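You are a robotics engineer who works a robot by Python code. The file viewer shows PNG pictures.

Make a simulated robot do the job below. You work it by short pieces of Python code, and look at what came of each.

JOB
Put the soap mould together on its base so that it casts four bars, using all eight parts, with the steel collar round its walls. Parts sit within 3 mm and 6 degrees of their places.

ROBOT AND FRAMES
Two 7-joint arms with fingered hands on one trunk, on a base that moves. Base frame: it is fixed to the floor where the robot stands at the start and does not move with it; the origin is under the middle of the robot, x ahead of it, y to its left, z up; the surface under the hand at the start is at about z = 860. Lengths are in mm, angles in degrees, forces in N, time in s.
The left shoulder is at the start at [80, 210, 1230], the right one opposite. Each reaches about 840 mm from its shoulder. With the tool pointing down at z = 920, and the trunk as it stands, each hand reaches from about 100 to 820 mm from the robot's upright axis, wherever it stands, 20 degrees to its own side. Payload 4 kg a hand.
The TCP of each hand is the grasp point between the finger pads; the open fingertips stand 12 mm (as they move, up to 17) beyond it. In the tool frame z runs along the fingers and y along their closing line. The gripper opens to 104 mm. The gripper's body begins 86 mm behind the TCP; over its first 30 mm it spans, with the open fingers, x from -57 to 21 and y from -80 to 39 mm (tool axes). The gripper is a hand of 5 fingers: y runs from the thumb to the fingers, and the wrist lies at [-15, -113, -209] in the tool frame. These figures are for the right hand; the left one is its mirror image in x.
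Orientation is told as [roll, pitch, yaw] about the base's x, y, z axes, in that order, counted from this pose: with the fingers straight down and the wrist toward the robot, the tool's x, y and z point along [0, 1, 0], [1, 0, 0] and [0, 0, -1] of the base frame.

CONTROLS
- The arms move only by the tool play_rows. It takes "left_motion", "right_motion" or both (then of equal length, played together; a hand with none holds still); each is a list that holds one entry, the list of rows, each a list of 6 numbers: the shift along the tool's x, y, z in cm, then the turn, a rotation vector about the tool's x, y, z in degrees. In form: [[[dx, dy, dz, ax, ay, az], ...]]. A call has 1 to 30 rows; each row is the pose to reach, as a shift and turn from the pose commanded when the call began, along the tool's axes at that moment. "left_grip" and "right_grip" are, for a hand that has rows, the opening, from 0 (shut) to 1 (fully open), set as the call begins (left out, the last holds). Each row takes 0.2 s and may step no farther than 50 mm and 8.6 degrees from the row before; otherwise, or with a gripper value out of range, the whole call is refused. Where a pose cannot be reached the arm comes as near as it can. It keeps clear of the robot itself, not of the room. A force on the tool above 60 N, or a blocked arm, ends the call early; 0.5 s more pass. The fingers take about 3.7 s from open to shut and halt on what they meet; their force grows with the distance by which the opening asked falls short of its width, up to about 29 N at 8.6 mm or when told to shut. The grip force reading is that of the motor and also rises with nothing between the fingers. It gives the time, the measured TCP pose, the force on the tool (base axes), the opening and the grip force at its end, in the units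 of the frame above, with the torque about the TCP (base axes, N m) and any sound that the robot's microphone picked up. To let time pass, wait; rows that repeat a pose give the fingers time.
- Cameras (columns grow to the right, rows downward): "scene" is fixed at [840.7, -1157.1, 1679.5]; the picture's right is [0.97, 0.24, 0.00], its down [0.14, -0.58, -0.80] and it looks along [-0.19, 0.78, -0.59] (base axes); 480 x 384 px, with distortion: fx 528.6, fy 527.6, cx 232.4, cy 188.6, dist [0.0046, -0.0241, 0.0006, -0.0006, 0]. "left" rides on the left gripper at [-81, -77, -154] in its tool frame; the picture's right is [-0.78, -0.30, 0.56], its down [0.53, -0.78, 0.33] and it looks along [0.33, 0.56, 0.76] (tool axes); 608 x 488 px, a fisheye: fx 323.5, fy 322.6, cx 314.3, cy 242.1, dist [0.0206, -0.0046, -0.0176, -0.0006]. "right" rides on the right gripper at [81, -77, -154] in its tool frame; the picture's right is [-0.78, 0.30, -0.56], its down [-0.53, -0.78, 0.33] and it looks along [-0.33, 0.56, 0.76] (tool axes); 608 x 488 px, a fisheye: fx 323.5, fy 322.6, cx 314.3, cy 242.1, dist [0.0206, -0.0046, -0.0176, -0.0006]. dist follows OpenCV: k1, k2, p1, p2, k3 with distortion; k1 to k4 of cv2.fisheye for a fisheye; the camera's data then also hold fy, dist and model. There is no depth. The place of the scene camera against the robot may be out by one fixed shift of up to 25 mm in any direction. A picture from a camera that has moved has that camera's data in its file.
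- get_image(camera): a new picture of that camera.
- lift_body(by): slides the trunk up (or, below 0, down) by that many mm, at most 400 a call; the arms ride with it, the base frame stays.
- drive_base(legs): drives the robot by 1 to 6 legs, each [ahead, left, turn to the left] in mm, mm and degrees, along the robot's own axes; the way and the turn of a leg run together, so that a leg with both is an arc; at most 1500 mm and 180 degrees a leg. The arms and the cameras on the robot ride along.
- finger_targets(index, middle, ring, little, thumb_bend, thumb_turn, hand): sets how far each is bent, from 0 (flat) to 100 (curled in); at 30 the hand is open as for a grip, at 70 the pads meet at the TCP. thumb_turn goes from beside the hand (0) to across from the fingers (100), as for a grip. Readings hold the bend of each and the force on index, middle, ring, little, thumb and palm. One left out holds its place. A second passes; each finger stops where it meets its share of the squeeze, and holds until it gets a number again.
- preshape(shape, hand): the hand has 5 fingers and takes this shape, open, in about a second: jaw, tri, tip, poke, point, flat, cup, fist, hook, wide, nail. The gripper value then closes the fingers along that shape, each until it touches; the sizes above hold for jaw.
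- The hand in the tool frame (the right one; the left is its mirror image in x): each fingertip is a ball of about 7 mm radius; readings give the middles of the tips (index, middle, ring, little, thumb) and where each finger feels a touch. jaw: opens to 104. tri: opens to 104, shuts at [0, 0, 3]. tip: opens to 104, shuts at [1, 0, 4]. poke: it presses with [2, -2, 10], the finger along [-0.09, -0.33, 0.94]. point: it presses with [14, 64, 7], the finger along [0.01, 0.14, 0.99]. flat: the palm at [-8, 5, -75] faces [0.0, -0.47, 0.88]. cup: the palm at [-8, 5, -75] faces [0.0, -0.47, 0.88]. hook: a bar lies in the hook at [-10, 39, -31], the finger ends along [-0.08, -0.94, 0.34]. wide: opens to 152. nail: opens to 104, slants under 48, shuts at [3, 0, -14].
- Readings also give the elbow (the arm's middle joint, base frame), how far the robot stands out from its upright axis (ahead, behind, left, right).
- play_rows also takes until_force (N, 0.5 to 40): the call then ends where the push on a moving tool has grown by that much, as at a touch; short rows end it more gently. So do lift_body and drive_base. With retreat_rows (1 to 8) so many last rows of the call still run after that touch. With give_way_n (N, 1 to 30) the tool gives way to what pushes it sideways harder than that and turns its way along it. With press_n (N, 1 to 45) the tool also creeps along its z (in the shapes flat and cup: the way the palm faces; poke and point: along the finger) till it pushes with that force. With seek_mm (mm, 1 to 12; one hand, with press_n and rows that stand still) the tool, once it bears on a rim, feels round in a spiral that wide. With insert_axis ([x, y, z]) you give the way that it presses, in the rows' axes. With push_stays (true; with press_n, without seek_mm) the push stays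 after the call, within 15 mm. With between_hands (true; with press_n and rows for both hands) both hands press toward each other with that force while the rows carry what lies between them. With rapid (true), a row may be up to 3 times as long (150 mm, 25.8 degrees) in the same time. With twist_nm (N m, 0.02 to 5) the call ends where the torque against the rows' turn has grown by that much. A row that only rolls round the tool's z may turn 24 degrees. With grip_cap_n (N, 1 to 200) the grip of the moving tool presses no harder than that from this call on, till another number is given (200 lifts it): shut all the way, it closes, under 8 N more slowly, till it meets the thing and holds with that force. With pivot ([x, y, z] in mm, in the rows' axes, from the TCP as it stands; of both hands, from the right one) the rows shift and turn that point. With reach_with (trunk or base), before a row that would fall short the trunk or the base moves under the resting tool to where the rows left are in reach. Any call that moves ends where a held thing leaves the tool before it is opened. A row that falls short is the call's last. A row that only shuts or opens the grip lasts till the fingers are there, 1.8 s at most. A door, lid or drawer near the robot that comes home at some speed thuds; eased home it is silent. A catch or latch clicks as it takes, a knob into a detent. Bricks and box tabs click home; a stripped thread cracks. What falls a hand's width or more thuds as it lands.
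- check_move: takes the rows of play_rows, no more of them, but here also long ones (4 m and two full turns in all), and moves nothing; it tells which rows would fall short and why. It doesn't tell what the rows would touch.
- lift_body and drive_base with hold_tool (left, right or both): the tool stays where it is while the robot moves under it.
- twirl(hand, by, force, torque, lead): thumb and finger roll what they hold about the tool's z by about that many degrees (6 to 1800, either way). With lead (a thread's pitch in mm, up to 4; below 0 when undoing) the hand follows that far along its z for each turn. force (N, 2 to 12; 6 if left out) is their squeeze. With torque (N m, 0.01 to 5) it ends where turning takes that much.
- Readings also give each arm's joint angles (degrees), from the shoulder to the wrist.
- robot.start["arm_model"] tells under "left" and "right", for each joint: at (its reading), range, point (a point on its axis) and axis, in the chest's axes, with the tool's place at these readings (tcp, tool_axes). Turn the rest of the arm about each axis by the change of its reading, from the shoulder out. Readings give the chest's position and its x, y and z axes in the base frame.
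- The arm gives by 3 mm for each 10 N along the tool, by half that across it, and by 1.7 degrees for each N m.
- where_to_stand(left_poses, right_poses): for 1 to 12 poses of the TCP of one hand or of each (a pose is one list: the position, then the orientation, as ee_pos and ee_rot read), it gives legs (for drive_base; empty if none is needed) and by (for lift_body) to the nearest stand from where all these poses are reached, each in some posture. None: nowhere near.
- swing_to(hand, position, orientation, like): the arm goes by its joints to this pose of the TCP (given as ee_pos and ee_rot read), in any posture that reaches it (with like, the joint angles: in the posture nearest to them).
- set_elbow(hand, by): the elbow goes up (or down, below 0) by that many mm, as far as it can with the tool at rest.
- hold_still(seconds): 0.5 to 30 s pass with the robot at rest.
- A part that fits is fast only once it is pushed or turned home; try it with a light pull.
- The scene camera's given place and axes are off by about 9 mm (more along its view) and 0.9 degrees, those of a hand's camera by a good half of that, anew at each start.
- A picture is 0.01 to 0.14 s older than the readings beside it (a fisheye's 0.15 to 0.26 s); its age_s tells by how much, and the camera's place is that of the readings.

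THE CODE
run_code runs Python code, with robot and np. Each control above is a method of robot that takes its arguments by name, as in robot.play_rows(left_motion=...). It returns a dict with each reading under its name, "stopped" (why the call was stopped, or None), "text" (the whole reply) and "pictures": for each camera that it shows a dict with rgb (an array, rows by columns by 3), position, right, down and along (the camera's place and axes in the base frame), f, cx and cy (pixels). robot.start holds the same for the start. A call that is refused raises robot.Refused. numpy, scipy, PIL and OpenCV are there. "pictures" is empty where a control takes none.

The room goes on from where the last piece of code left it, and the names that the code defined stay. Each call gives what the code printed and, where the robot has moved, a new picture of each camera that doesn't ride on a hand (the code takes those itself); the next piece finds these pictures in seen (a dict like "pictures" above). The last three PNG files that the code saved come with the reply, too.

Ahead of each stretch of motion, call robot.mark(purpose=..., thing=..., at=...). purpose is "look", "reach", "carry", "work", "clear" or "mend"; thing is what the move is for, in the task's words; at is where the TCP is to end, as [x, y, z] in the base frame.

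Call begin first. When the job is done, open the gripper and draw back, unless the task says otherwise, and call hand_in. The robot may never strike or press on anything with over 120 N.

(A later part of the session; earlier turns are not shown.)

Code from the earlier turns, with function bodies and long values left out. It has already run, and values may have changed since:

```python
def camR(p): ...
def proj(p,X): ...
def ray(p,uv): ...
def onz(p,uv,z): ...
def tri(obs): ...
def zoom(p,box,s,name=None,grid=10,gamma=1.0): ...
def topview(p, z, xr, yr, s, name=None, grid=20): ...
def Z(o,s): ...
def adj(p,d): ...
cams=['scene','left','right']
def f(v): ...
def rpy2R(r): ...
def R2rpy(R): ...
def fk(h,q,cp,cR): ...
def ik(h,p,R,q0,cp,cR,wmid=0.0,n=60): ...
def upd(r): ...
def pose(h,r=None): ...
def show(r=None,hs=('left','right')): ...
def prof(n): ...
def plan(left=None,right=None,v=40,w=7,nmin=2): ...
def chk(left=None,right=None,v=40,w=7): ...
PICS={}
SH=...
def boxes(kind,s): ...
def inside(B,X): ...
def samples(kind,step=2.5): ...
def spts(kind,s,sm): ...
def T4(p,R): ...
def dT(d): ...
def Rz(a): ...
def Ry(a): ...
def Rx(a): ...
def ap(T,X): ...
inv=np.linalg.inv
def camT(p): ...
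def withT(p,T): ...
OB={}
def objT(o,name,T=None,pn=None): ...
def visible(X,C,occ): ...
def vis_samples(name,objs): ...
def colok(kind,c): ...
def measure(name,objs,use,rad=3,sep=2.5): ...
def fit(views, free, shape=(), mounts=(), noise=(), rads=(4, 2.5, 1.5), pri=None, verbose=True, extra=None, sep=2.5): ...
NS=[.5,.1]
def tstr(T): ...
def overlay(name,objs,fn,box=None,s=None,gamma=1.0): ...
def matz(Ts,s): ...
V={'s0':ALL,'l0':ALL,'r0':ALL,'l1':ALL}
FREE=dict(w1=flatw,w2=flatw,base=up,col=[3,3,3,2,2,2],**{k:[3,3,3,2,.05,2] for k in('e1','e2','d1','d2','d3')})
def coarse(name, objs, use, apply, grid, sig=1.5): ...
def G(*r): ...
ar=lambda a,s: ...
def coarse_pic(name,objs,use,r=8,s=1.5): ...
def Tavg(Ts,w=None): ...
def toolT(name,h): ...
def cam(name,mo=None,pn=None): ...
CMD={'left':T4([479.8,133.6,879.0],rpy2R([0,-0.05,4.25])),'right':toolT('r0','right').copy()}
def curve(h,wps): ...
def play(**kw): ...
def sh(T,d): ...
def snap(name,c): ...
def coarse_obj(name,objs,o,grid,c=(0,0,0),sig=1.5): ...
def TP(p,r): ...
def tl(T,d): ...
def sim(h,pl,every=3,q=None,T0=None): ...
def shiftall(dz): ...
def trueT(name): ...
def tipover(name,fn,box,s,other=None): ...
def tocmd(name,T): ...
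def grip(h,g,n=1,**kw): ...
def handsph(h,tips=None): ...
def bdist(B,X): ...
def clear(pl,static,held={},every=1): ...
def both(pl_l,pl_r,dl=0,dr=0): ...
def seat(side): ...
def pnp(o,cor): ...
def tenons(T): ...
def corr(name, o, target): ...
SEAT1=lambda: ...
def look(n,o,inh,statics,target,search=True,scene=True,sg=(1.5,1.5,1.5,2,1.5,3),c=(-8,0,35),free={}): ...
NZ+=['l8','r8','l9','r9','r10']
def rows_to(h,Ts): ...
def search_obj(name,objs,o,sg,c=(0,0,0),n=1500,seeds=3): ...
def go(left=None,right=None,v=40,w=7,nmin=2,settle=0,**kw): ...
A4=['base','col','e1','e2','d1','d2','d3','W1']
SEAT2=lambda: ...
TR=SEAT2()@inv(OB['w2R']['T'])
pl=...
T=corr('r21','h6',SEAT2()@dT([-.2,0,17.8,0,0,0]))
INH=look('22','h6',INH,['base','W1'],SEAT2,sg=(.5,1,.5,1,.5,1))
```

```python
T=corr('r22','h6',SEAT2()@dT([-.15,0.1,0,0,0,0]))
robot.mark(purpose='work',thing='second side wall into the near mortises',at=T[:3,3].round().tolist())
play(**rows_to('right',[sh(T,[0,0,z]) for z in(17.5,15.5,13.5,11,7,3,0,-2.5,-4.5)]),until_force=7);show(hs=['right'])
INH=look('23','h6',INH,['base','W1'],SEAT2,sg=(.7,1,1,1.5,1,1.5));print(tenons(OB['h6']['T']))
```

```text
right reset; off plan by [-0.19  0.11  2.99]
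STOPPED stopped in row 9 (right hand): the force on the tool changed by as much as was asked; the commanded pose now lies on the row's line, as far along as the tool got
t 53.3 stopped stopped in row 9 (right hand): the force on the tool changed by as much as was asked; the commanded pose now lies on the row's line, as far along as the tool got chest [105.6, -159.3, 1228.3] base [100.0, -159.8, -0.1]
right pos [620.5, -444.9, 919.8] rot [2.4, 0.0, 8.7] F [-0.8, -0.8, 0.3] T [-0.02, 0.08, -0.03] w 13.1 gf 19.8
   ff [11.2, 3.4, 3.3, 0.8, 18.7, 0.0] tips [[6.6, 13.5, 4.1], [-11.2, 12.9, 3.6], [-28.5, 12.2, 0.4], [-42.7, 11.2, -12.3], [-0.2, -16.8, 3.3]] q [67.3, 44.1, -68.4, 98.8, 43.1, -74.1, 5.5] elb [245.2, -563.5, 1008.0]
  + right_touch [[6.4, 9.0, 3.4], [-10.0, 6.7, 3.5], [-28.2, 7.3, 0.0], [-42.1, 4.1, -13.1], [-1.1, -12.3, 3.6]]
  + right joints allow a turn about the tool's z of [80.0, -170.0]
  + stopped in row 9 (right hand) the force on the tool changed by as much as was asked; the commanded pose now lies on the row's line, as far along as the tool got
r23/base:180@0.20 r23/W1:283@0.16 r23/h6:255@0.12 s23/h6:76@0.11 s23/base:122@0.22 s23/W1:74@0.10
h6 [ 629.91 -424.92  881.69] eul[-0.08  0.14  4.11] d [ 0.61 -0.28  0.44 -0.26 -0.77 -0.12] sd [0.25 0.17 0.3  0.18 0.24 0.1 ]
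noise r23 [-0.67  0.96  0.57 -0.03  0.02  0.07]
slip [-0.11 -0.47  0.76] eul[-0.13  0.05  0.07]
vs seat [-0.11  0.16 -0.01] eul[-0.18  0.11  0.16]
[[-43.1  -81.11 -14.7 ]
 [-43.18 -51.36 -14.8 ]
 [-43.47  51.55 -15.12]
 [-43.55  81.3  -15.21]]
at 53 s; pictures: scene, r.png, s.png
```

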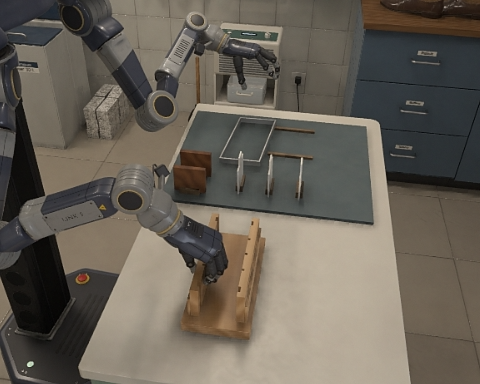

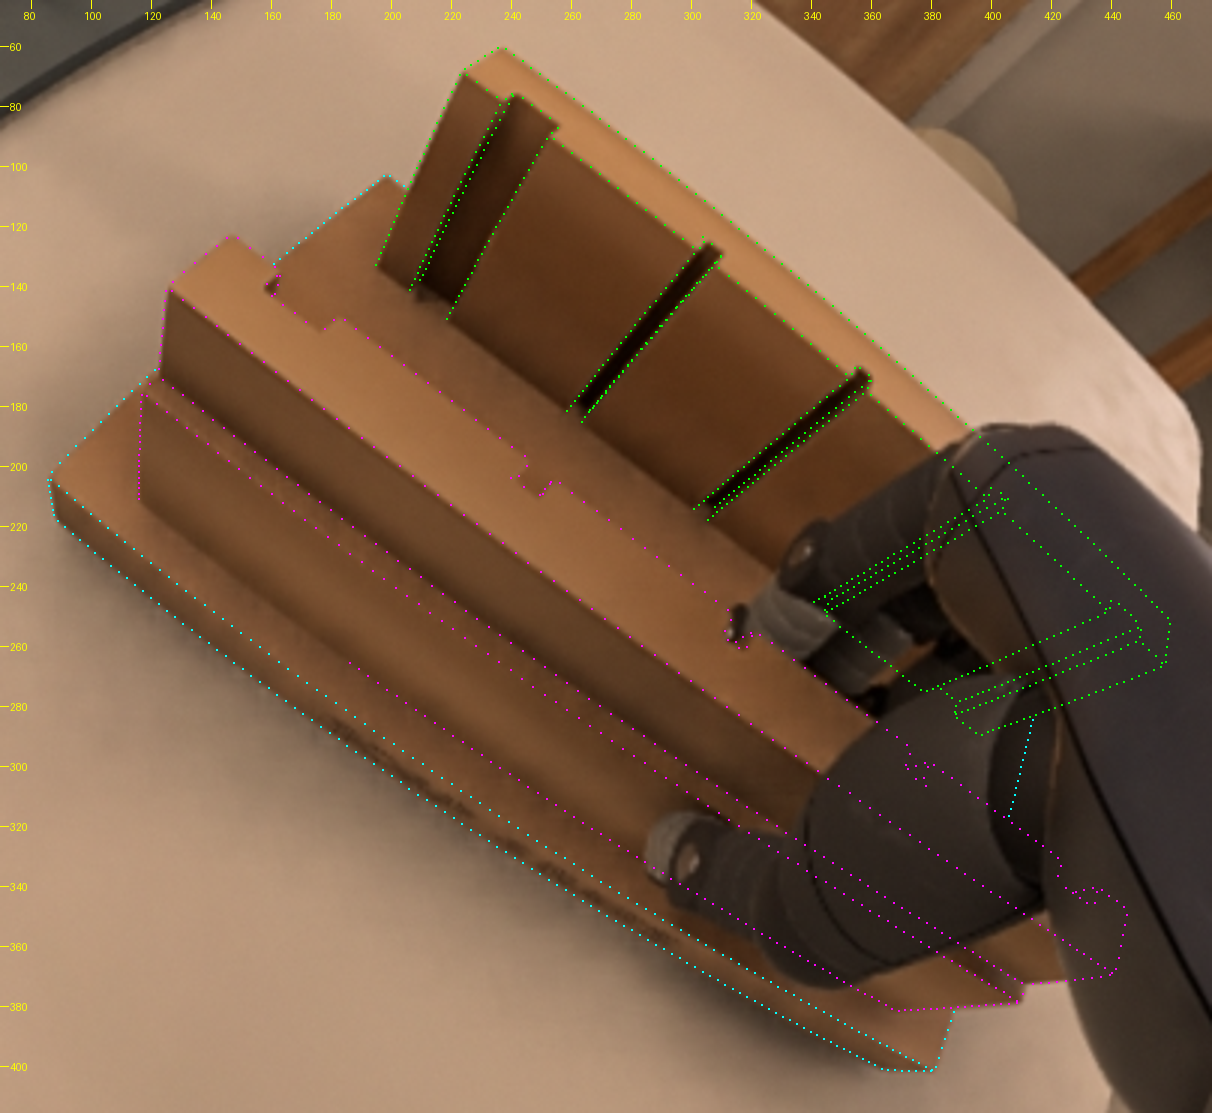

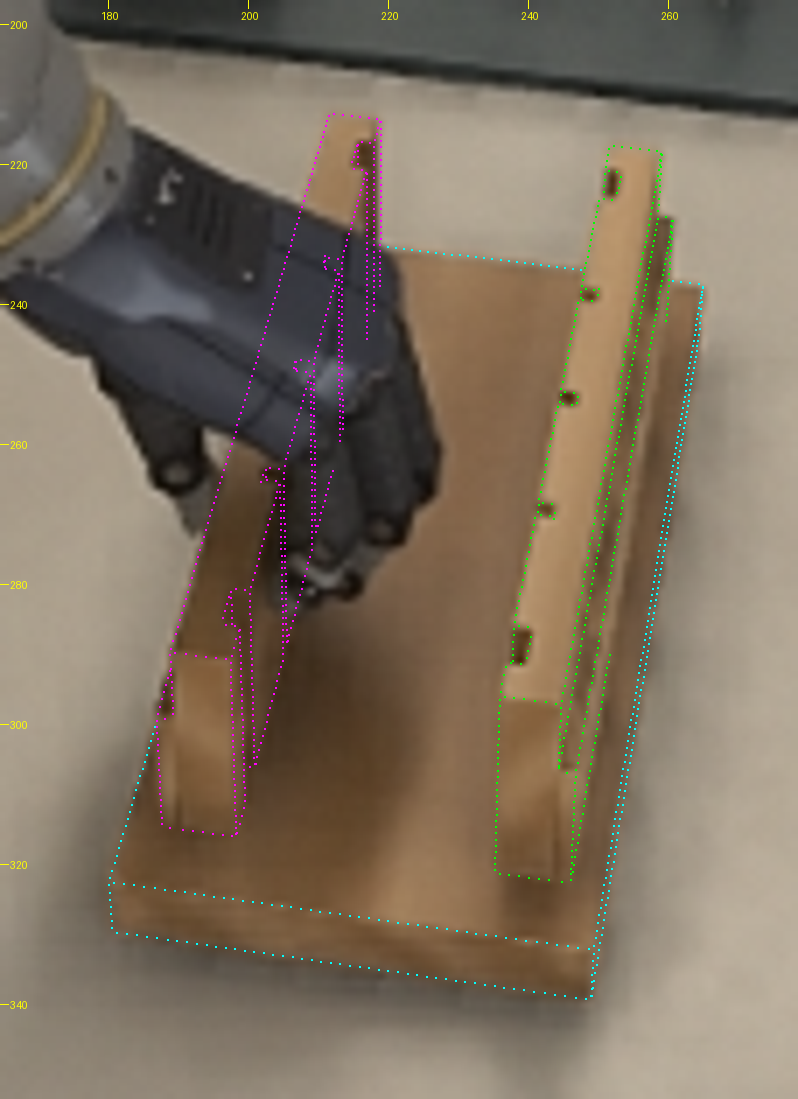

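```python
OB['W2']=dict(kind='wall',T=OB['h6']['T'].copy())
robot.mark(purpose='clear',thing='second side wall',at=sh(CMD['right'],[0,0,80])[:3,3].round().tolist())
grip('right',40/104);show(hs=['right'])
RP=np.array([[-1,0,0],[0,1,0],[0,0,-1.]]).T
def Gplate(x,z,lean,yaw,y=0): return T4([x,y,z],Ry(-lean)@Rz(yaw)@RP)
GE=Gplate(-5,SH['eH']-14,20,3,1.0)
TE=OB['e1']['T']@GE;print(TE[:3,3],R2rpy(TE[:3,:3]),ap(GE,[[-43,10,-12],[-27,8,0],[-15,-113,-209],[81,-77,-154]]))
MOULD=['base','W1','W2'];REST=['col','e1','e2','d1','d2','d3']
wp=[sh(CMD['right'],[0,0,105]),(TE[:3,3]+[15,-40,115],Tavg([CMD['right'],TE],[.1,.9])[:3,:3]),sh(TE,[0,0,40])]
pl=plan(right=wp,v=32,w=7);clear(pl,MOULD+REST);sim('right',pl,2);print(robot.check_move(**pl)['text'])
```

```text
right off plan by [ 0.1  0.5 -0.1]
t 54.7 stopped None chest [105.8, -159.1, 1228.4] base [100.0, -159.8, -0.1]
right pos [620.6, -444.4, 919.7] rot [2.6, -0.1, 8.8] F [0.3, 0.1, 0.3] T [-0.03, -0.01, 0.04] w 38.6 gf 0.0
   ff [0.0, 0.1, 0.0, 0.1, 0.1, 0.0] tips [[6.6, 26.5, 3.8], [-11.7, 27.8, 3.8], [-28.3, 27.2, 0.2], [-42.0, 29.4, -12.0], [-0.5, -27.9, 2.4]] q [67.3, 44.0, -68.4, 98.8, 43.2, -74.1, 5.4] elb [245.2, -563.5, 1008.0]
  + left_mean force [0.0, -0.07, -0.25]
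  + right_mean force [-0.09, -0.38, 0.32]
  + right joints allow a turn about the tool's z of [80.0, -170.0]
[ 498.95 -147.06  925.67] [-19.97   0.95  96.73] [[  30.76   13.24   84.02]
 [  19.94   10.4    67.32]
 [ -56.85 -111.06  261.78]
 [-129.9   -80.13  176.67]]
0: L[ 600.  250. 1000.] R[ 620. -444.  928.] hands 513 | left-col 86 | right-W2 7
1: L[ 600.  250. 1000.] R[ 619. -442.  949.] hands 511 | left-col 86 | right-W2 6
2: L[ 600.  250. 1000.] R[ 615. -432.  976.] hands 504 | left-col 86 | right-W2 15
3: L[ 600.  250. 1000.] R[ 608. -415.  998.] hands 493 | left-col 86 | right-W2 36
4: L[ 600.  250. 1000.] R[ 600. -395. 1013.] hands 482 | left-col 86 | right-W2 50
5: L[ 600.  250. 1000.] R[ 591. -374. 1022.] hands 472 | left-col 86 | right-W2 59
6: L[ 600.  250. 1000.] R[ 583. -354. 1028.] hands 463 | left-col 86 | right-W2 65
7: L[ 600.  250. 1000.] R[ 575. -334. 1031.] hands 453 | left-col 86 | right-W2 70
8: L[ 600.  250. 1000.] R[ 566. -314. 1033.] hands 429 | left-col 86 | right-W2 75
9: L[ 600.  250. 1000.] R[ 558. -294. 1033.] hands 404 | left-col 86 | right-W2 85
10: L[ 600.  250. 1000.] R[ 550. -273. 1033.] hands 380 | left-col 86 | right-W2 96
11: L[ 600.  250. 1000.] R[ 541. -252. 1031.] hands 356 | left-col 86 | right-W2 104
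12: L[ 600.  250. 1000.] R[ 532. -230. 1027.] hands 333 | left-col 86 | right-e1 90
13: L[ 600.  250. 1000.] R[ 523. -208. 1019.] hands 310 | left-col 86 | right-e1 72
14: L[ 600.  250. 1000.] R[ 513. -184. 1007.] hands 289 | left-col 86 | right-e1 54
15: L[ 600.  250. 1000.] R[ 505. -163.  989.] hands 270 | left-col 86 | right-e1 36
16: L[ 600.  250. 1000.] R[ 500. -151.  972.] hands 262 | left-col 86 | right-e1 24
17: L[ 600.  250. 1000.] R[ 499. -147.  966.] hands 260 | left-col 86 | right-e1 21
right 1 tcp [ 619. -442.  949.] q [ 65.  48. -66. 100.  46. -77.   7.] e 0.0 elb [ 257. -571. 1020.] wr [ 511. -484. 1157.]
right 3 tcp [ 608. -415.  998.] q [ 63.  53. -63. 105.  53. -82.   5.] e 0.0 elb [ 275. -584. 1042.] wr [ 500. -467. 1204.]
right 5 tcp [ 591. -374. 1022.] q [ 61.  56. -63. 110.  58. -83.  -1.] e 0.0 elb [ 287. -587. 1052.] wr [ 487. -442. 1225.]
right 7 tcp [ 575. -334. 1031.] q [ 58.  57. -64. 113.  62. -82.  -7.] e 0.0 elb [ 299. -586. 1058.] wr [ 477. -417. 1232.]
right 9 tcp [ 558. -294. 1033.] q [ 54.  58. -65. 115.  65. -81. -13.] e 0.0 elb [ 314. -580. 1062.] wr [ 470. -389. 1234.]
right 11 tcp [ 541. -252. 1031.] q [ 50.  59. -67. 116.  68. -80. -20.] e 0.0 elb [ 333. -571. 1066.] wr [ 465. -357. 1231.]
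right 13 tcp [ 523. -208. 1019.] q [ 44.  59. -70. 116.  68. -77. -26.] e 0.0 elb [ 354. -556. 1068.] wr [ 461. -320. 1221.]
right 15 tcp [ 505. -163.  989.] q [ 38.  57. -76. 115.  65. -73. -33.] e 0.0 elb [ 368. -534. 1061.] wr [ 457. -279. 1192.]
right 17 tcp [ 499. -147.  966.] q [ 36.  54. -80. 113.  62. -71. -36.] e 0.1 elb [ 368. -526. 1052.] wr [ 455. -263. 1169.]
every row is in reach
right fingertips at the last pose, as now bent (base frame): [[492.0, -122.0, 960.0], [508.0, -120.0, 966.0], [522.0, -117.0, 975.0], [531.0, -114.0, 991.0], [504.0, -176.0, 964.0]]
at 55 s; pictures: scene
```

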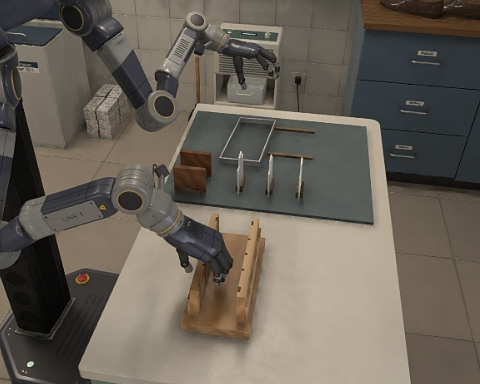

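```python
robot.mark(purpose='reach',thing='first end wall of the mould',at=TE[:3,3].round().tolist())
wp=[sh(CMD['right'],[0,0,45]),sh(CMD['right'],[-3,10,100]),(TE[:3,3]+[15,-40,105],Tavg([CMD['right'],TE],[.1,.9])[:3,:3]),sh(TE,[0,0,38])]
go(right=wp,v=32,w=7,settle=1,right_grip=34/104);show(hs=['right'])
def aim(n,o,objs,G_):
    rn='r'+n;snap(rn,'right');print(coarse_pic(rn,objs,objs,5,1))
    fit({rn:objs},{o:[1,1,.5,1,.05,1]},noise=[rn],rads=(3,2,1.5));overlay(rn,objs,'r.png',gamma=.7)
    T=tocmd(rn,OB[o]['T']@G_);print('target',T[:3,3],R2rpy(T[:3,:3]));return T
TE=aim('24','e1',REST,GE)
```

```text
right off plan by [ 0.15 -0.44  0.74]
t 59.2 stopped None chest [106.3, -157.5, 1228.9] base [100.0, -159.8, -0.1]
right pos [499.1, -147.5, 964.4] rot [-20.0, 1.0, 96.6] F [-0.1, 0.1, 0.4] T [0.03, 0.0, 0.0] w 36.1 gf 0.1
   ff [0.0, 0.0, 0.1, 0.1, 0.0, 0.1] tips [[6.1, 23.6, 4.1], [-10.7, 24.6, 3.5], [-28.5, 24.9, -0.3], [-42.4, 27.1, -12.1], [-0.8, -25.0, 3.0]] q [36.4, 53.4, -79.8, 113.9, 60.8, -71.4, -35.4] elb [365.4, -524.4, 1046.4]
  + right joints allow a turn about the tool's z of [130.0, -190.0]
(array([ 1., -1.,  2.,  0.,  0.,  0.]), np.float64(7.795804645338802), np.float64(5.798851034046955))
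r24/col:48@0.06 r24/e1:123@0.32 r24/e2:73@0.14 r24/d1:1@1.50 r24/d3:2@0.02
e1 [ 504.59 -147.25  867.41] eul[-0.09  0.01  3.8 ] d [ 0.61  0.36 -0.02 -0.17  0.   -0.11] sd [0.52 0.52 0.45 0.4  0.05 0.33]
noise r24 [ 1.47 -1.75  0.72  0.03 -0.03  0.01]
target [ 500.9  -144.65  926.16] [-19.96   1.12  96.72]
at 59 s; pictures: scene, r.png
```

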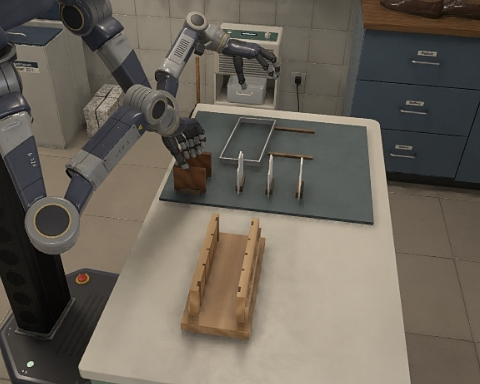

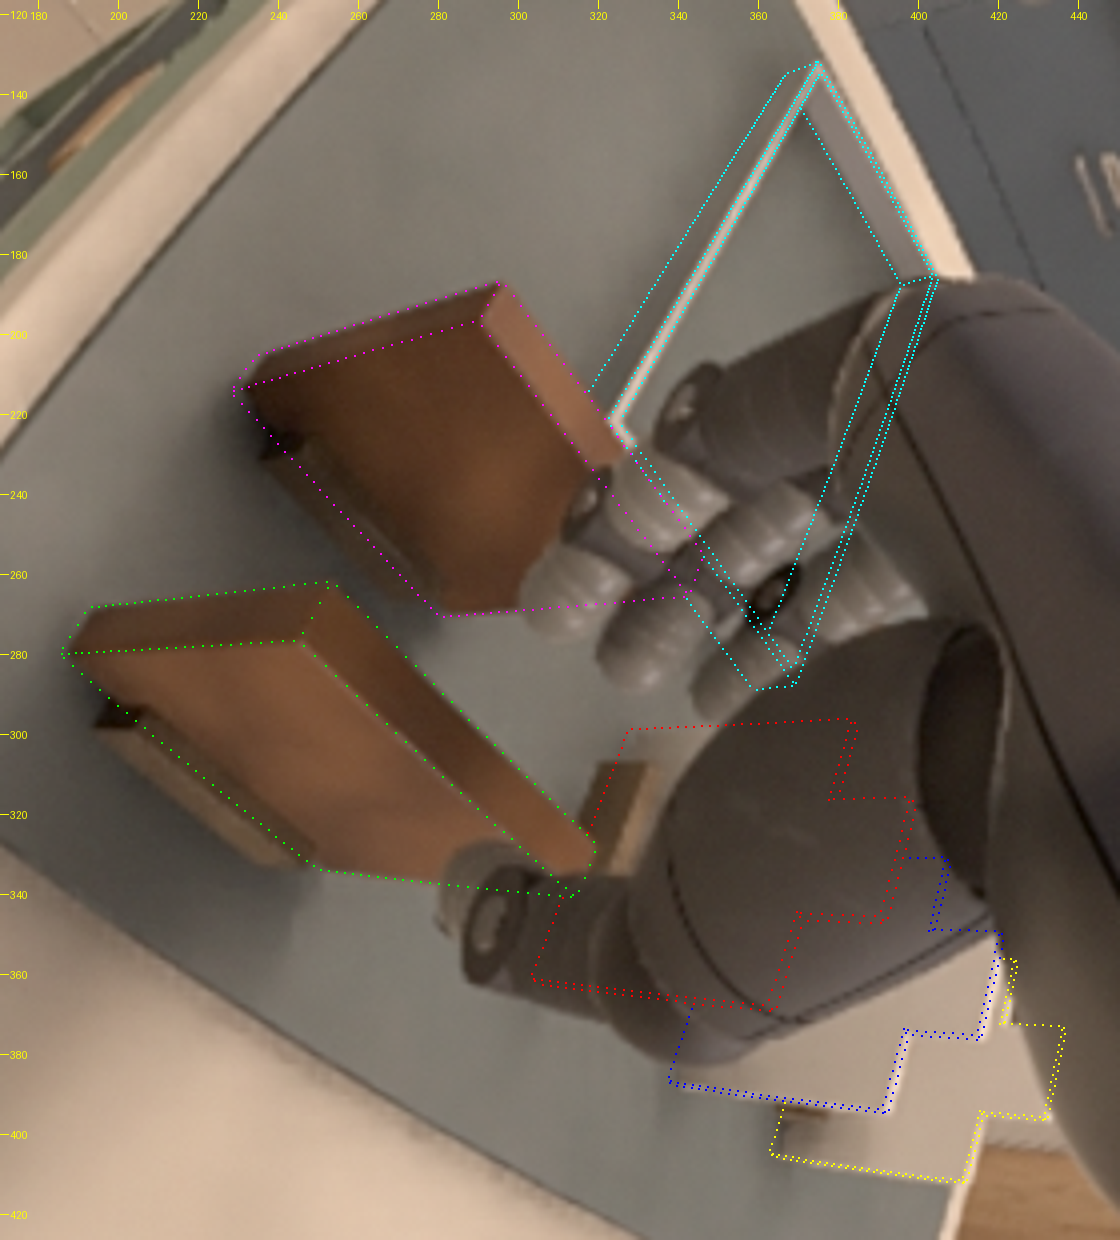

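```python
for k in('e1','e2','d1','d2','d3'):OB[k]['T']=OB[k]['T']@T4([0,0,2.2],np.eye(3))
SH.update(eH=70.,dH=70.)
def matz(Ts,s):
    z=np.array([Ts[k][2,3] for k in('e1','e2')]);z2=np.array([Ts[k][2,3] for k in('d1','d2','d3')])
    return list((z-z.mean())/.2)+list((z2-z2.mean())/.2)+[(Ts['w1'][2,3]-Ts['w2'][2,3])/.2]
V.update(r24=REST,r16=['base','W1'],s16=['base','W1'],l16=['w2'],l18=['h4']+A4,r18=['h4'],s18=['h4'],l20=['h5'],r20=['h5'],s20=['h5'],r23=MOULD,s23=MOULD)
FREE.update(W1=[2]*6,W2=[2]*6,h4=[5]*6,h5=[5]*6);NZ+=['r24','r16','l16','l18','r18','l20','r20','r23'];NS[:]=[1.2,.1]
fit(V,FREE,shape=list(SH),mounts=cams,noise=NZ,extra=matz,rads=(2.5,2,1.5))
overlay('r24',REST,'r.png',gamma=.7);overlay('l1',REST,'l.png',(380,0,608,230),gamma=.7)
for w_,s_ in(('W1',SEAT1),('W2',SEAT2)):print(tstr(inv(s_())@OB[w_]['T']))
```

```text
s0/w1:33@0.09 s0/w2:103@0.16 s0/base:280@0.13 s0/e1:89@0.21 s0/e2:14@0.12 s0/d1:20@0.30 s0/d2:9@0.09 l0/w1:371@0.11 l0/w2:331@0.12 l0/base:182@0.08 l0/col:169@0.08 l0/e1:81@0.37 l0/e2:114@0.16 l0/d1:74@0.09 l0/d2:34@0.09 l0/d3:35@0.15 r0/w1:8@0.06 r0/w2:74@0.19 r0/base:439@0.10 r0/col:25@0.07 r0/e1:162@0.20 r0/e2:69@0.21 r0/d1:45@0.10 r0/d2:23@0.04 r0/d3:11@0.10 l1/w1:430@0.11 l1/w2:284@0.14 l1/col:416@0.07 l1/e2:81@0.17 l1/d1:86@0.11 l1/d2:5@0.15 l1/d3:2@0.35 l2/w1:525@0.12 l2/w2:183@0.13 l2/col:214@0.04 l2/e2:28@0.13 l2/d2:2@0.41 l4/w2:406@0.13 l4/base:21@1.00 l4/col:151@0.11 l4/e1:15@0.08 l4/e2:55@0.09 l4/d1:83@0.08 l4/d2:72@0.10 l4/d3:14@0.22 l4/w1L:557@0.13 l5/w2:136@0.15 l5/base:126@0.12 l5/col:130@0.09 l5/e1:90@0.35 l5/e2:136@0.32 l5/d2:39@0.08 l5/d3:104@0.14 l5/h0:549@0.11 r5/w2:50@0.10 r5/base:478@0.11 r5/d2:1@0.13 s5/w2:104@0.16 s5/base:281@0.11 s5/e1:83@0.21 s5/e2:14@0.13 s5/d1:21@0.58 s5/d2:9@0.13 s5/h0:86@0.73 l6/h1:385@0.23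 r6/w2:289@0.08 r6/base:270@0.09 r6/col:137@0.06 r6/e2:102@0.17 r6/d1:16@0.17 r6/d3:93@0.07 r6/h1:276@0.16 s6/h1:87@0.14 s6/base:277@0.12 s6/w2:104@0.16 l9/w2:377@0.09 l9/d3:90@0.18 r9/base:257@0.11 r9/h3a:407@0.15 s9/h3a:114@0.45 s9/base:215@0.12 s9/w2:105@0.14 r10/base:196@0.08 r10/h3:268@0.22 s10/h3:40@0.30 s10/base:198@0.14 l8/h2:410@0.21 r8/w2:298@0.10 r8/base:257@0.09 r8/col:266@0.10 r8/e2:86@0.19 r8/d1:5@0.20 r8/d2:27@0.23 r8/h2:239@0.20 s8/h2:63@0.21 r24/col:47@0.07 r24/e1:113@0.25 r24/e2:74@0.12 r24/d1:2@1.14 r24/d3:3@0.27 r16/base:175@0.12 r16/W1:395@0.13 s16/base:188@0.16 s16/W1:53@0.15 l16/w2:400@0.11 l18/h4:392@0.13 l18/base:96@0.12 l18/col:26@0.07 l18/e2:14@0.23 l18/d1:31@0.04 l18/W1:88@0.10 r18/h4:396@0.12 s18/h4:170@0.13 l20/h5:329@0.12 r20/h5:283@0.09 s20/h5:155@0.12 r23/base:182@0.15 r23/W1:319@0.13 r23/W2:277@0.12 s23/base:120@0.22 s23/W1:73@0.11 s23/W2:74@0.11
w1 [447.88  94.37 888.37] eul[   0.01  -89.99 -175.63] d [ 1.07  0.12 -0.15 -0.07  0.01 -0.01] sd [0.5  0.69 0.52 0.07 0.05 0.04]
w2 [896.86  30.09 888.42] eul[  0.03 -90.12   3.64] d [ 0.94 -0.46  1.35 -0.04 -0.   -0.01] sd [0.5  0.69 0.58 0.08 0.05 0.04]
base [ 663.63 -422.09  882.6 ] eul[0.1  0.04 3.86] d [-1.31  0.67  0.91  0.    0.01 -0.09] sd [0.46 0.61 0.49 0.04 0.05 0.07]
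col [601.36 107.39 887.24] eul[-0.09 -4.2  -1.62] d [-0.43 -0.37  1.1  -0.03  0.02 -0.08] sd [0.5  0.68 0.52 0.11 0.13 0.07]
e1 [ 503.41 -147.25  870.7 ] eul[-0.04  0.01  3.72] d [-1.18  0.07  1.1   0.05  0.   -0.08] sd [0.45 0.6  0.67 0.2  0.05 0.22]
e2 [498.6  -76.86 870.55] eul[0.01 0.02 3.93] d [-0.61  0.45  1.2   0.13  0.   -0.09] sd [0.45 0.62 0.66 0.16 0.05 0.17]
d1 [620.59 -93.57 870.78] eul[  2.05   0.03 -86.13] d [-0.19 -0.79  1.34 -0.06  0.01 -0.05] sd [0.63 0.56 0.73 0.28 0.05 0.22]
d2 [696.02 -88.7  870.76] eul[  2.3   -0.01 -86.18] d [-0.09 -0.91  1.33  0.01  0.   -0.07] sd [0.64 0.63 0.73 0.37 0.05 0.33]
d3 [770.71 -83.75 870.68] eul[  2.17   0.01 -86.03] d [ 0.04 -0.92  1.29  0.12  0.01 -0.1 ] sd [0.62 0.55 0.73 0.2  0.05 0.27]
w1L [-36.58 -33.4   -7.88] eul[ 0.3  90.11 89.  ] d [ 0.87  0.17  0.05 -0.09  0.   -0.04] sd [0.53 0.69 0.51 0.08 0.15 0.09]
h0 [ 571.53  -83.82 1005.73] eul[  -0.64  -89.84 -174.31] d [ 0.79 -0.29 -0.58 -0.09  0.   -0.03] sd [0.5  0.6  0.45 0.08 0.16 0.1 ]
h1 [ 666.75 -184.94 1068.03] eul[  -0.22   -8.   -178.1 ] d [ 1.1  -0.36  0.61 -0.07 -0.02 -0.04] sd [0.47 0.63 0.55 0.12 0.16 0.08]
h2 [ 664.59 -183.12 1067.61] eul[   0.16   -8.58 -179.4 ] d [ 1.13 -0.29  0.53 -0.05 -0.04 -0.06] sd [0.47 0.62 0.51 0.1  0.15 0.07]
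h3 [ 697.64 -418.4   888.91] eul[  -0.09    0.22 -175.21] d [ 2.63 -1.59  6.76 -0.54  0.03  0.69] sd [0.5  0.64 0.62 0.2  0.25 0.1 ]
h3a [ 701.53 -431.71  907.89] eul[  7.36  -0.59 175.22] d [ 1.53 -0.32  1.11 -0.02 -0.03 -0.09] sd [0.49 0.63 0.55 0.14 0.18 0.1 ]
W1 [ 699.07 -419.35  882.67] eul[   0.02    0.14 -176.03] d [ 1.27 -0.63  1.24 -0.02  0.06 -0.1 ] sd [0.47 0.62 0.52 0.1  0.13 0.09]
W2 [ 628.42 -424.33  882.99] eul[-0.04  0.24  4.05] d [-1.46  0.69  1.3   0.04  0.1  -0.06] sd [0.49 0.63 0.57 0.19 0.21 0.12]
h4 [ 735.36 -163.44 1107.49] eul[ 10.36 -83.01   2.95] d [-0.25  0.73  0.69 -0.09 -0.03 -0.06] sd [0.6  0.67 0.5  0.08 0.14 0.09]
h5 [ 736.01 -164.75 1108.79] eul[ 15.04 -83.47   2.25] d [-0.    0.67  0.78 -0.04 -0.01 -0.07] sd [0.78 0.84 0.61 0.1  0.14 0.1 ]
{'L': (220.47, 0.28), 'H': (70.09, 0.1), 'T': (15.81, 0.05), 'gd': (5.04, 0.06), 'ld': (4.56, 0.07), 'hl': (44.05, 0.15), 't0': (3.5, 0.11), 'tt': (9.27, 0.39), 'tl': (14.95, 0.06), 'ty': (66.22, 0.1), 'tw': (29.66, 0.14), 'ge': (92.28, 0.12), 'gew': (12.84, 0.04), 'gs': (43.13, 0.06), 'gw': (4.75, 0.03), 'bL': (260.47, 0.35), 'bW': (130.05, 0.21), 'bH': (21.07, 0.21), 'mx': (43.13, 0.09), 'mw': (10.75, 0.14), 'ml': (30.93, 0.19), 'eW': (78.4, 0.26), 'eT': (11.25, 0.11), 'eH': (69.93, 0.45), 'dW': (79.1, 0.28), 'dT': (3.88, 0.1), 'dH': (69.67, 0.58), 'dtw': (31.42, 0.32), 'dth': (22.08, 0.17), 'cL': (229.85, 0.42), 'cW': (111.42, 0.21), 'cT': (3.68, 0.05), 'cH': (16.06, 0.97)}
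mount scene [-6.6  -3.12  4.84 -0.82  1.01 -0.31] [1.6  2.02 1.68 0.09 0.08 0.07]
mount left [-1.83 -0.64  0.33 -0.05 -0.04 -0.12] [0.65 0.58 0.56 0.06 0.05 0.06]
mount right [ 2.57  0.66 -5.77  0.41  0.07 -0.36] [0.62 0.58 0.57 0.06 0.06 0.06]
noise l0 [ 0.07 -0.25  0.65  0.01 -0.03  0.02]
noise r0 [-1.11 -0.48 -0.43  0.03  0.01 -0.04]
noise l1 [-1.18  0.66  1.03  0.04 -0.01  0.02]
noise l2 [ 0.66 -0.58 -3.2   0.11  0.04 -0.06]
noise l4 [ 0.16 -0.    1.12  0.02  0.03 -0.02]
noise l5 [ 3.04 -1.45  0.14 -0.12  0.02 -0.06]
noise r5 [ 2.07 -1.27 -2.3  -0.    0.06 -0.08]
noise l6 [-0.19  0.22 -0.55 -0.01  0.02  0.  ]
noise r6 [ 0.12  0.81  0.55 -0.02 -0.01  0.02]
noise l8 [-1.11 -0.76  0.32 -0.02 -0.09  0.03]
noise r8 [ 0.57  0.82  0.01  0.02 -0.04 -0.03]
noise l9 [ 0.5   0.71  0.5  -0.02  0.02 -0.03]
noise r9 [-0.56  1.   -0.12  0.01  0.01 -0.02]
noise r10 [-1.68  0.06  1.26 -0.02 -0.04  0.04]
noise r24 [ 1.21 -0.33 -0.11 -0.02 -0.    0.02]
noise r16 [-1.02  0.84 -0.3  -0.01 -0.03  0.01]
noise l16 [-0.16  1.19  0.53 -0.02 -0.02  0.06]
noise l18 [-0.73  0.41 -0.01  0.01  0.02  0.01]
noise r18 [ 0.51 -1.92 -0.01 -0.01 -0.01 -0.  ]
noise l20 [-0.89  0.06 -0.74 -0.   -0.    0.02]
noise r20 [ 0.43 -1.15  0.53  0.    0.02  0.  ]
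noise r23 [-0.62  1.14  0.03 -0.    0.04  0.04]
[-0.54 -0.35  0.1 ] eul[0.13 0.18 0.11]
[-0.29  0.13  0.37] eul[-0.15  0.2   0.19]
at 59 s; pictures: r.png, l.png
```

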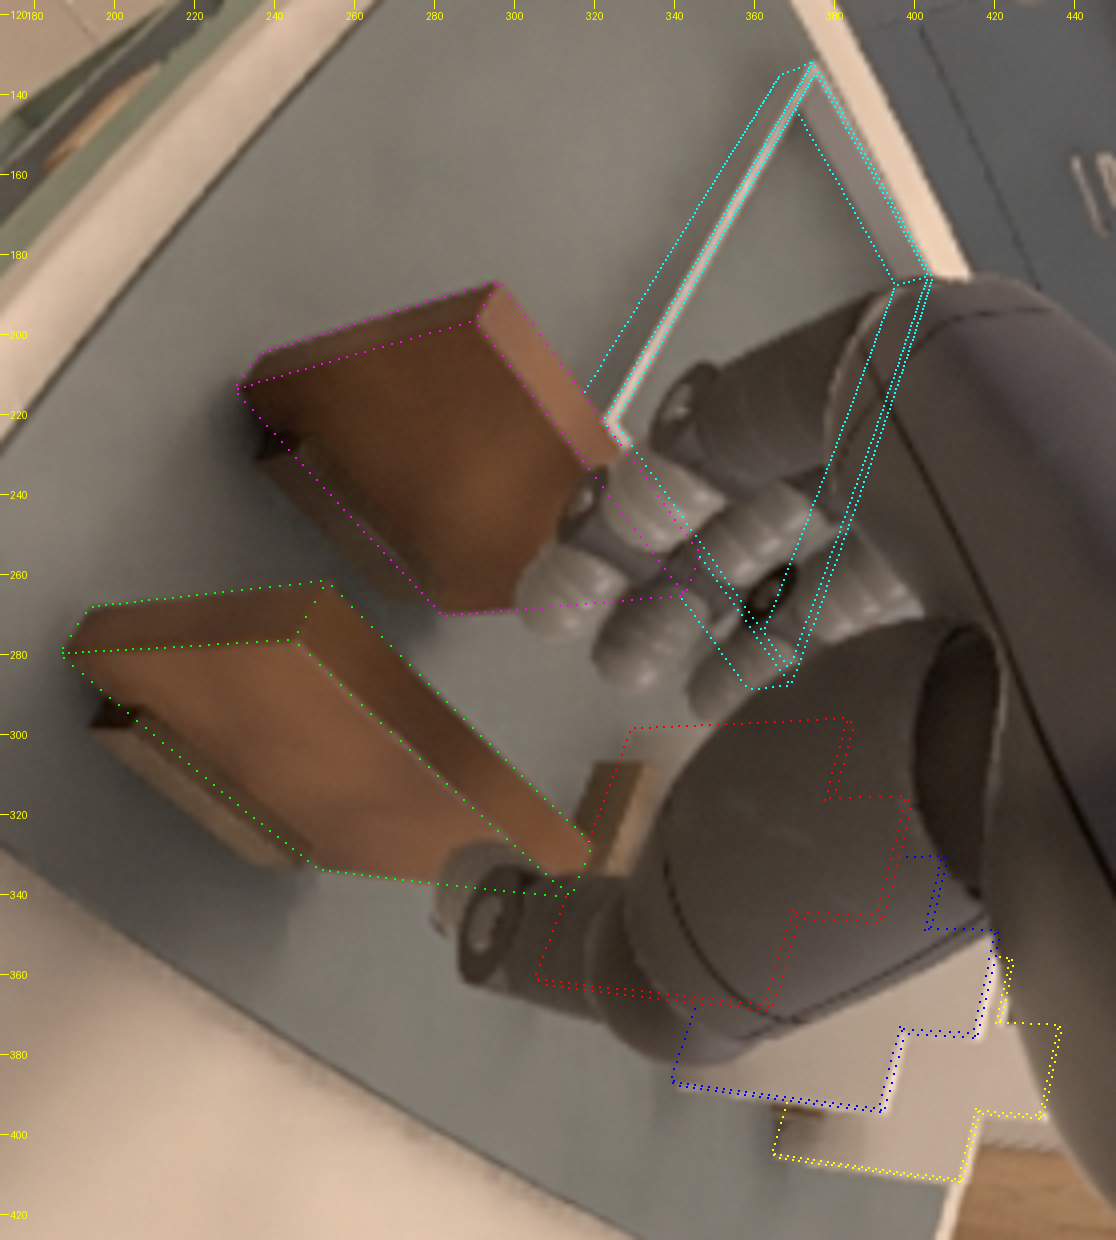

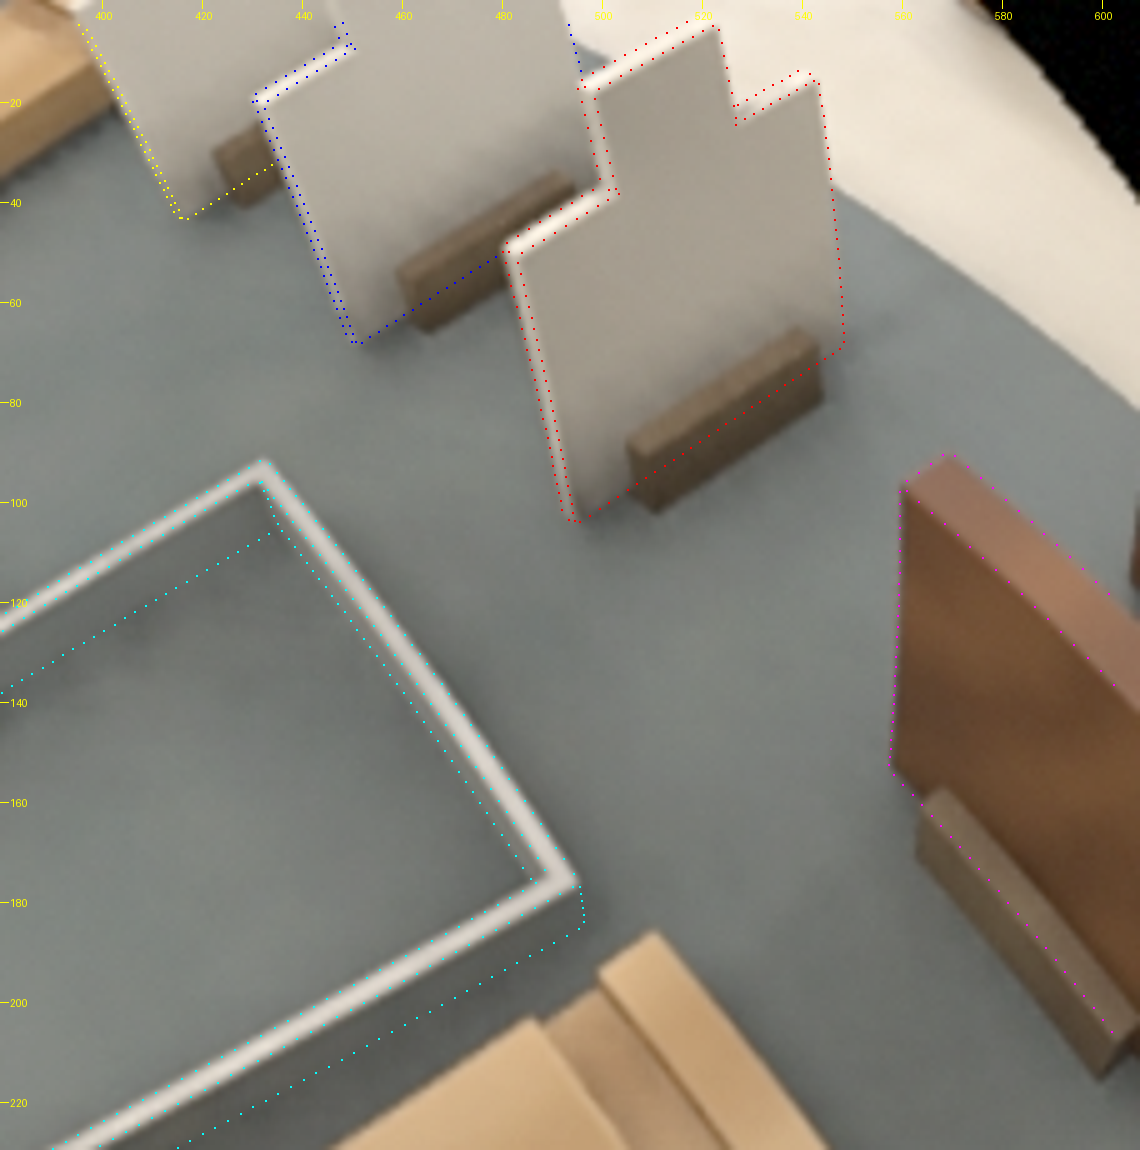

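```python
for k in('r10','s10'):V.pop(k)
FREE.pop('h3');NZ.remove('r10')
GE=Gplate(-5,SH['eH']-14.5,20,3,1.0)
TE=tocmd('r24',OB['e1']['T']@GE)
go(right=[sh(TE,[0,0,20]),TE],v=18,right_grip=27/104);show(hs=['right'])
grip('right',0,grip_cap_n=18);show(hs=['right'])
def inhand(n,o,objs):
    rn='r'+n;snap(rn,'right');st=[k for k in objs if k!=o];coarse_pic(rn,objs,objs,4,1)
    T0=OB[o]['T'].copy();fit({rn:objs},{o:[1,1,.7,2,1,2]},noise=[rn],rads=(4,3,2,1.5));overlay(rn,objs,'r.png',gamma=.7)
    I=inv(trueT(rn))@OB[o]['T'];OB['held']=dict(kind=OB[o]['kind'],hand='right',T=I);return I
INH=inhand('25','e1',REST);print(tstr(inv(GE)@inv(INH)))
def MID():
    return Tavg([OB['W1']['T']@inv(seat(1)),OB['W2']['T']@inv(seat(-1))])
def slot(y):
    a=ap(OB['W1']['T'],[-2.5,-y,SH['H']]);b=ap(OB['W2']['T'],[-2.5,y,SH['H']]);z=OB['base']['T'][:3,2]
    x=a-b;x-=z*(x@z);x/=np.linalg.norm(x);return T4((a+b)/2-z*SH['H'],np.c_[x,np.cross(z,x),z])
SL=lambda:slot(-SH['ge'])
TS=SL()@inv(INH);print(TS[:3,3],R2rpy(TS[:3,:3]))
wp=[sh(CMD['right'],[0,0,45]),sh(CMD['right'],[5,-20,150]),sh(TS,[-15,30,135]),sh(TS,[0,0,88])]
pl=plan(right=wp,v=32);clear(pl,MOULD+REST[2:],{'right':'held'});sim('right',pl,3);print(robot.check_move(**pl)['text'])
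```

```text
right off plan by [ 0.16 -2.25 -0.21]
t 60.3 stopped None chest [106.2, -157.5, 1228.9] base [100.0, -159.8, -0.1]
right pos [500.1, -148.4, 925.6] rot [-20.0, 1.0, 96.6] F [-0.6, 0.5, 0.4] T [0.0, -0.05, 0.04] w 25.4 gf 0.0
   ff [0.1, 0.1, 0.1, 0.0, 0.0, 0.0] tips [[5.7, 17.9, 4.1], [-10.5, 19.9, 3.9], [-28.0, 22.8, 0.4], [-42.2, 23.5, -11.7], [-0.3, -16.6, 1.0]] q [39.7, 48.4, -85.3, 111.4, 56.7, -67.3, -39.8] elb [342.8, -525.0, 1032.0]
  + right joints allow a turn about the tool's z of [260.0, -190.0]
right off plan by [ 0.22 -1.48 -0.15]
t 61.8 stopped None chest [106.3, -157.5, 1228.9] base [100.0, -159.8, -0.1]
right pos [500.2, -148.2, 925.6] rot [-19.9, 1.0, 96.7] F [0.9, -1.1, -0.2] T [0.01, -0.04, 0.1] w 6.4 gf 17.2
   ff [8.5, 4.5, 3.7, 0.1, 16.3, 0.1] tips [[5.6, 9.9, 4.7], [-12.2, 10.5, 3.6], [-28.2, 8.2, 0.6], [-41.7, 6.5, -11.6], [-0.2, -12.2, 3.2]] q [39.7, 48.4, -85.3, 111.4, 56.8, -67.3, -39.9] elb [342.8, -525.0, 1032.0]
  + left_mean force [0.2, 0.05, 0.02]
  + right_mean force [0.05, 0.13, 0.32]
  + right_touch [[5.7, 5.9, 4.7], [-11.2, 5.7, 4.7], [-28.4, 2.5, 1.3], None, [0.0, -7.0, 2.7]]
  + right joints allow a turn about the tool's z of [260.0, -190.0]
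r25/col:17@0.40 r25/e1:86@0.36 r25/e2:60@0.13
e1 [ 502.62 -147.29  870.45] eul[1.47 0.26 3.75] d [-0.79  0.01 -0.25  1.51  0.26  0.04] sd [0.61 0.56 0.6  0.47 0.73 0.45]
noise r25 [ 1.06 -0.46  0.36 -0.02 -0.03  0.02]
[-0.95 -0.03  1.21] eul[ 1.3  -0.22 -0.64]
[ 666.48 -513.06  937.51] [-20.16   2.36  96.99]
0: L[ 600.  250. 1000.] R[ 500. -147.  934.] hands 271 | left-e2 268 | right-e2 30 | held-e2 58
1: L[ 600.  250. 1000.] R[ 500. -148.  955.] hands 266 | left-e2 268 | right-e2 41 | held-e2 59
2: L[ 600.  250. 1000.] R[ 501. -151.  985.] hands 262 | left-e2 268 | right-e2 61 | held-e2 62
3: L[ 600.  250. 1000.] R[ 502. -156. 1015.] hands 262 | left-e2 268 | right-e2 85 | held-e2 70
4: L[ 600.  250. 1000.] R[ 507. -167. 1043.] hands 273 | left-e2 268 | right-e2 114 | held-d1 88
5: L[ 600.  250. 1000.] R[ 517. -192. 1058.] hands 298 | left-e2 268 | right-d1 138 | held-d1 100
6: L[ 600.  250. 1000.] R[ 529. -219. 1066.] hands 327 | left-e2 268 | right-W2 149 | held-W2 115
7: L[ 600.  250. 1000.] R[ 542. -246. 1071.] hands 356 | left-e2 268 | right-W2 134 | held-W2 94
8: L[ 600.  250. 1000.] R[ 555. -274. 1073.] hands 386 | left-e2 268 | right-W2 122 | held-W2 76
9: L[ 600.  250. 1000.] R[ 568. -302. 1074.] hands 416 | left-e2 268 | right-W2 115 | held-W2 67
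10: L[ 600.  250. 1000.] R[ 581. -330. 1074.] hands 446 | left-e2 268 | right-W2 110 | held-W2 66
11: L[ 600.  250. 1000.] R[ 594. -358. 1073.] hands 475 | left-e2 268 | right-W2 107 | held-W2 65
12: L[ 600.  250. 1000.] R[ 606. -386. 1071.] hands 505 | left-e2 268 | right-W2 104 | held-W2 64
13: L[ 600.  250. 1000.] R[ 619. -414. 1068.] hands 535 | left-e2 268 | right-W2 101 | held-W2 61
14: L[ 600.  250. 1000.] R[ 632. -441. 1064.] hands 564 | left-e2 268 | right-W2 96 | held-W2 56
15: L[ 600.  250. 1000.] R[ 645. -468. 1056.] hands 593 | left-e2 268 | right-W2 89 | held-W2 48
16: L[ 600.  250. 1000.] R[ 657. -493. 1045.] hands 620 | left-e2 268 | right-W2 79 | held-W2 37
17: L[ 600.  250. 1000.] R[ 664. -508. 1032.] hands 637 | left-e2 268 | right-W2 68 | held-W2 24
18: L[ 600.  250. 1000.] R[ 666. -513. 1026.] hands 643 | left-e2 268 | right-W2 63 | held-W2 18
right 2 tcp [ 501. -151.  985.] q [ 36.  56. -76. 114.  64. -74. -35.] e 0.0 elb [ 373. -524. 1057.] wr [ 457. -267. 1189.]
right 5 tcp [ 517. -192. 1058.] q [ 38.  66. -64. 113.  79. -82. -37.] e 0.0 elb [ 387. -543. 1097.] wr [ 473. -307. 1262.]
right 8 tcp [ 555. -274. 1073.] q [ 48.  67. -58. 106.  88. -88. -53.] e 0.0 elb [ 356. -577. 1102.] wr [ 510. -388. 1278.]
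right 11 tcp [ 594. -358. 1073.] q [ 53.  68. -56.  93.  93. -92. -69.] e 0.0 elb [ 335. -596. 1108.] wr [ 549. -471. 1278.]
right 14 tcp [ 632. -441. 1064.] q [ 55.  71. -54.  76.  95. -96. -86.] e 0.0 elb [ 331. -605. 1122.] wr [ 588. -553. 1269.]
right 17 tcp [ 664. -508. 1032.] q [  54.   73.  -55.   58.   94.  -97. -102.] e 0.0 elb [ 339. -604. 1132.] wr [ 619. -620. 1238.]
right 18 tcp [ 666. -513. 1026.] q [  54.   73.  -55.   57.   94.  -97. -103.] e 0.1 elb [ 339. -604. 1131.] wr [ 622. -624. 1231.]
every row is in reach
right fingertips at the last pose, as now bent (base frame): [[662.0, -504.0, 1019.0], [678.0, -501.0, 1026.0], [692.0, -501.0, 1034.0], [701.0, -501.0, 1051.0], [669.0, -525.0, 1023.0]]
at 62 s; pictures: scene, r.png
```

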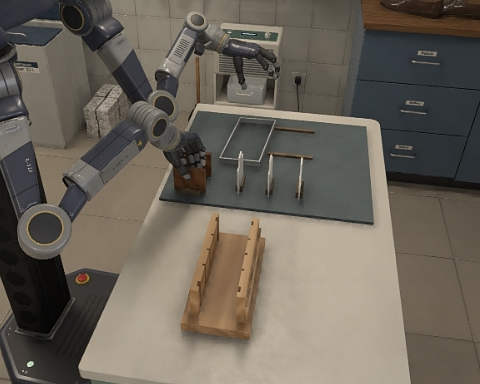

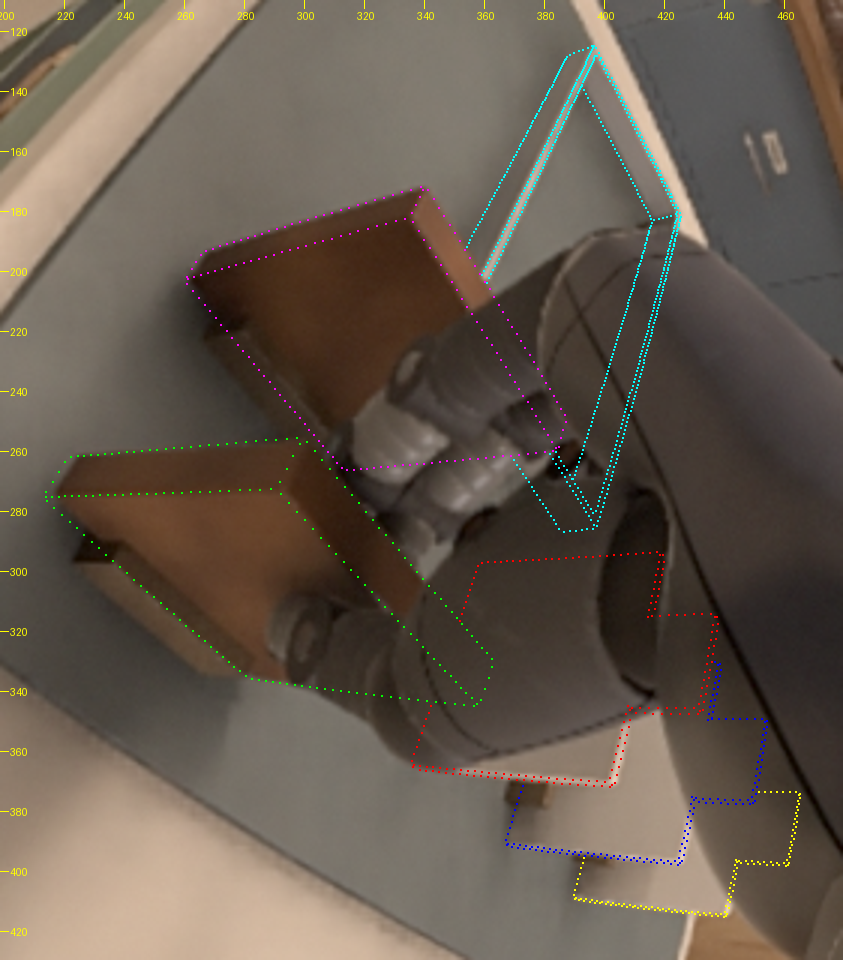

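```python
robot.mark(purpose='carry',thing='first end wall to the wide grooves at the right end',at=TS[:3,3].round().tolist())
go(right=wp,v=30,settle=2);show(hs=['right'])
OB['E1']=dict(kind='end',T=SL())
INH=look('26','E1',INH,MOULD,SL,sg=(1,1,1,2,2,2),c=(0,0,55))
zoom(PICS['r26'],(180,200,400,400),6,'l.png',20,.7)
```

```text
right off plan by [ 0.52 -2.44  1.29]
t 66.9 stopped None chest [106.5, -159.7, 1228.3] base [100.0, -159.8, -0.1]
right pos [667.0, -515.5, 1026.8] rot [-20.0, 2.4, 96.8] F [0.4, 0.0, -0.4] T [0.03, 0.0, -0.01] w 5.2 gf 18.6
   ff [9.6, 4.2, 2.9, 0.1, 16.6, 0.0] tips [[6.2, 11.0, 3.6], [-11.0, 9.2, 3.8], [-27.6, 5.2, 0.5], [-41.7, 6.5, -11.6], [1.7, -11.7, 2.9]] q [53.6, 72.6, -53.5, 57.6, 92.7, -97.6, -102.6] elb [337.3, -604.0, 1127.4]
  + left_mean force [0.13, -0.25, 0.01]
  + right_mean force [0.08, -0.02, -0.41]
  + right_touch [[6.1, 7.2, 3.6], [-10.3, 3.8, 4.1], [-27.2, 1.0, 0.2], None, [-0.6, -8.1, 3.1]]
  + right joints allow a turn about the tool's z of [190.0, -80.0]
r26/base:286@0.17 r26/W1:363@0.13 r26/W2:358@0.22 r26/E1:101@0.26 s26/E1:62@0.26 s26/base:111@0.18 s26/W1:49@0.15 s26/W2:40@0.23
E1 [ 672.75 -516.68  971.49] eul[ 2.32 -0.93 -1.46] d [-0.03  0.84 -0.96 -0.2   0.29  0.86] sd [0.43 0.34 0.69 0.34 0.43 0.26]
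noise r26 [ 0.1  -3.31  1.26  0.03  0.13 -0.04]
slip [2.41 1.44 0.72] eul[ 2.33 -1.25 -5.38]
vs seat [ 2.29 -2.97 88.6 ] eul[ 2.22 -0.98 -5.47]
at 67 s; pictures: scene, r.png, s.png, l.png
```

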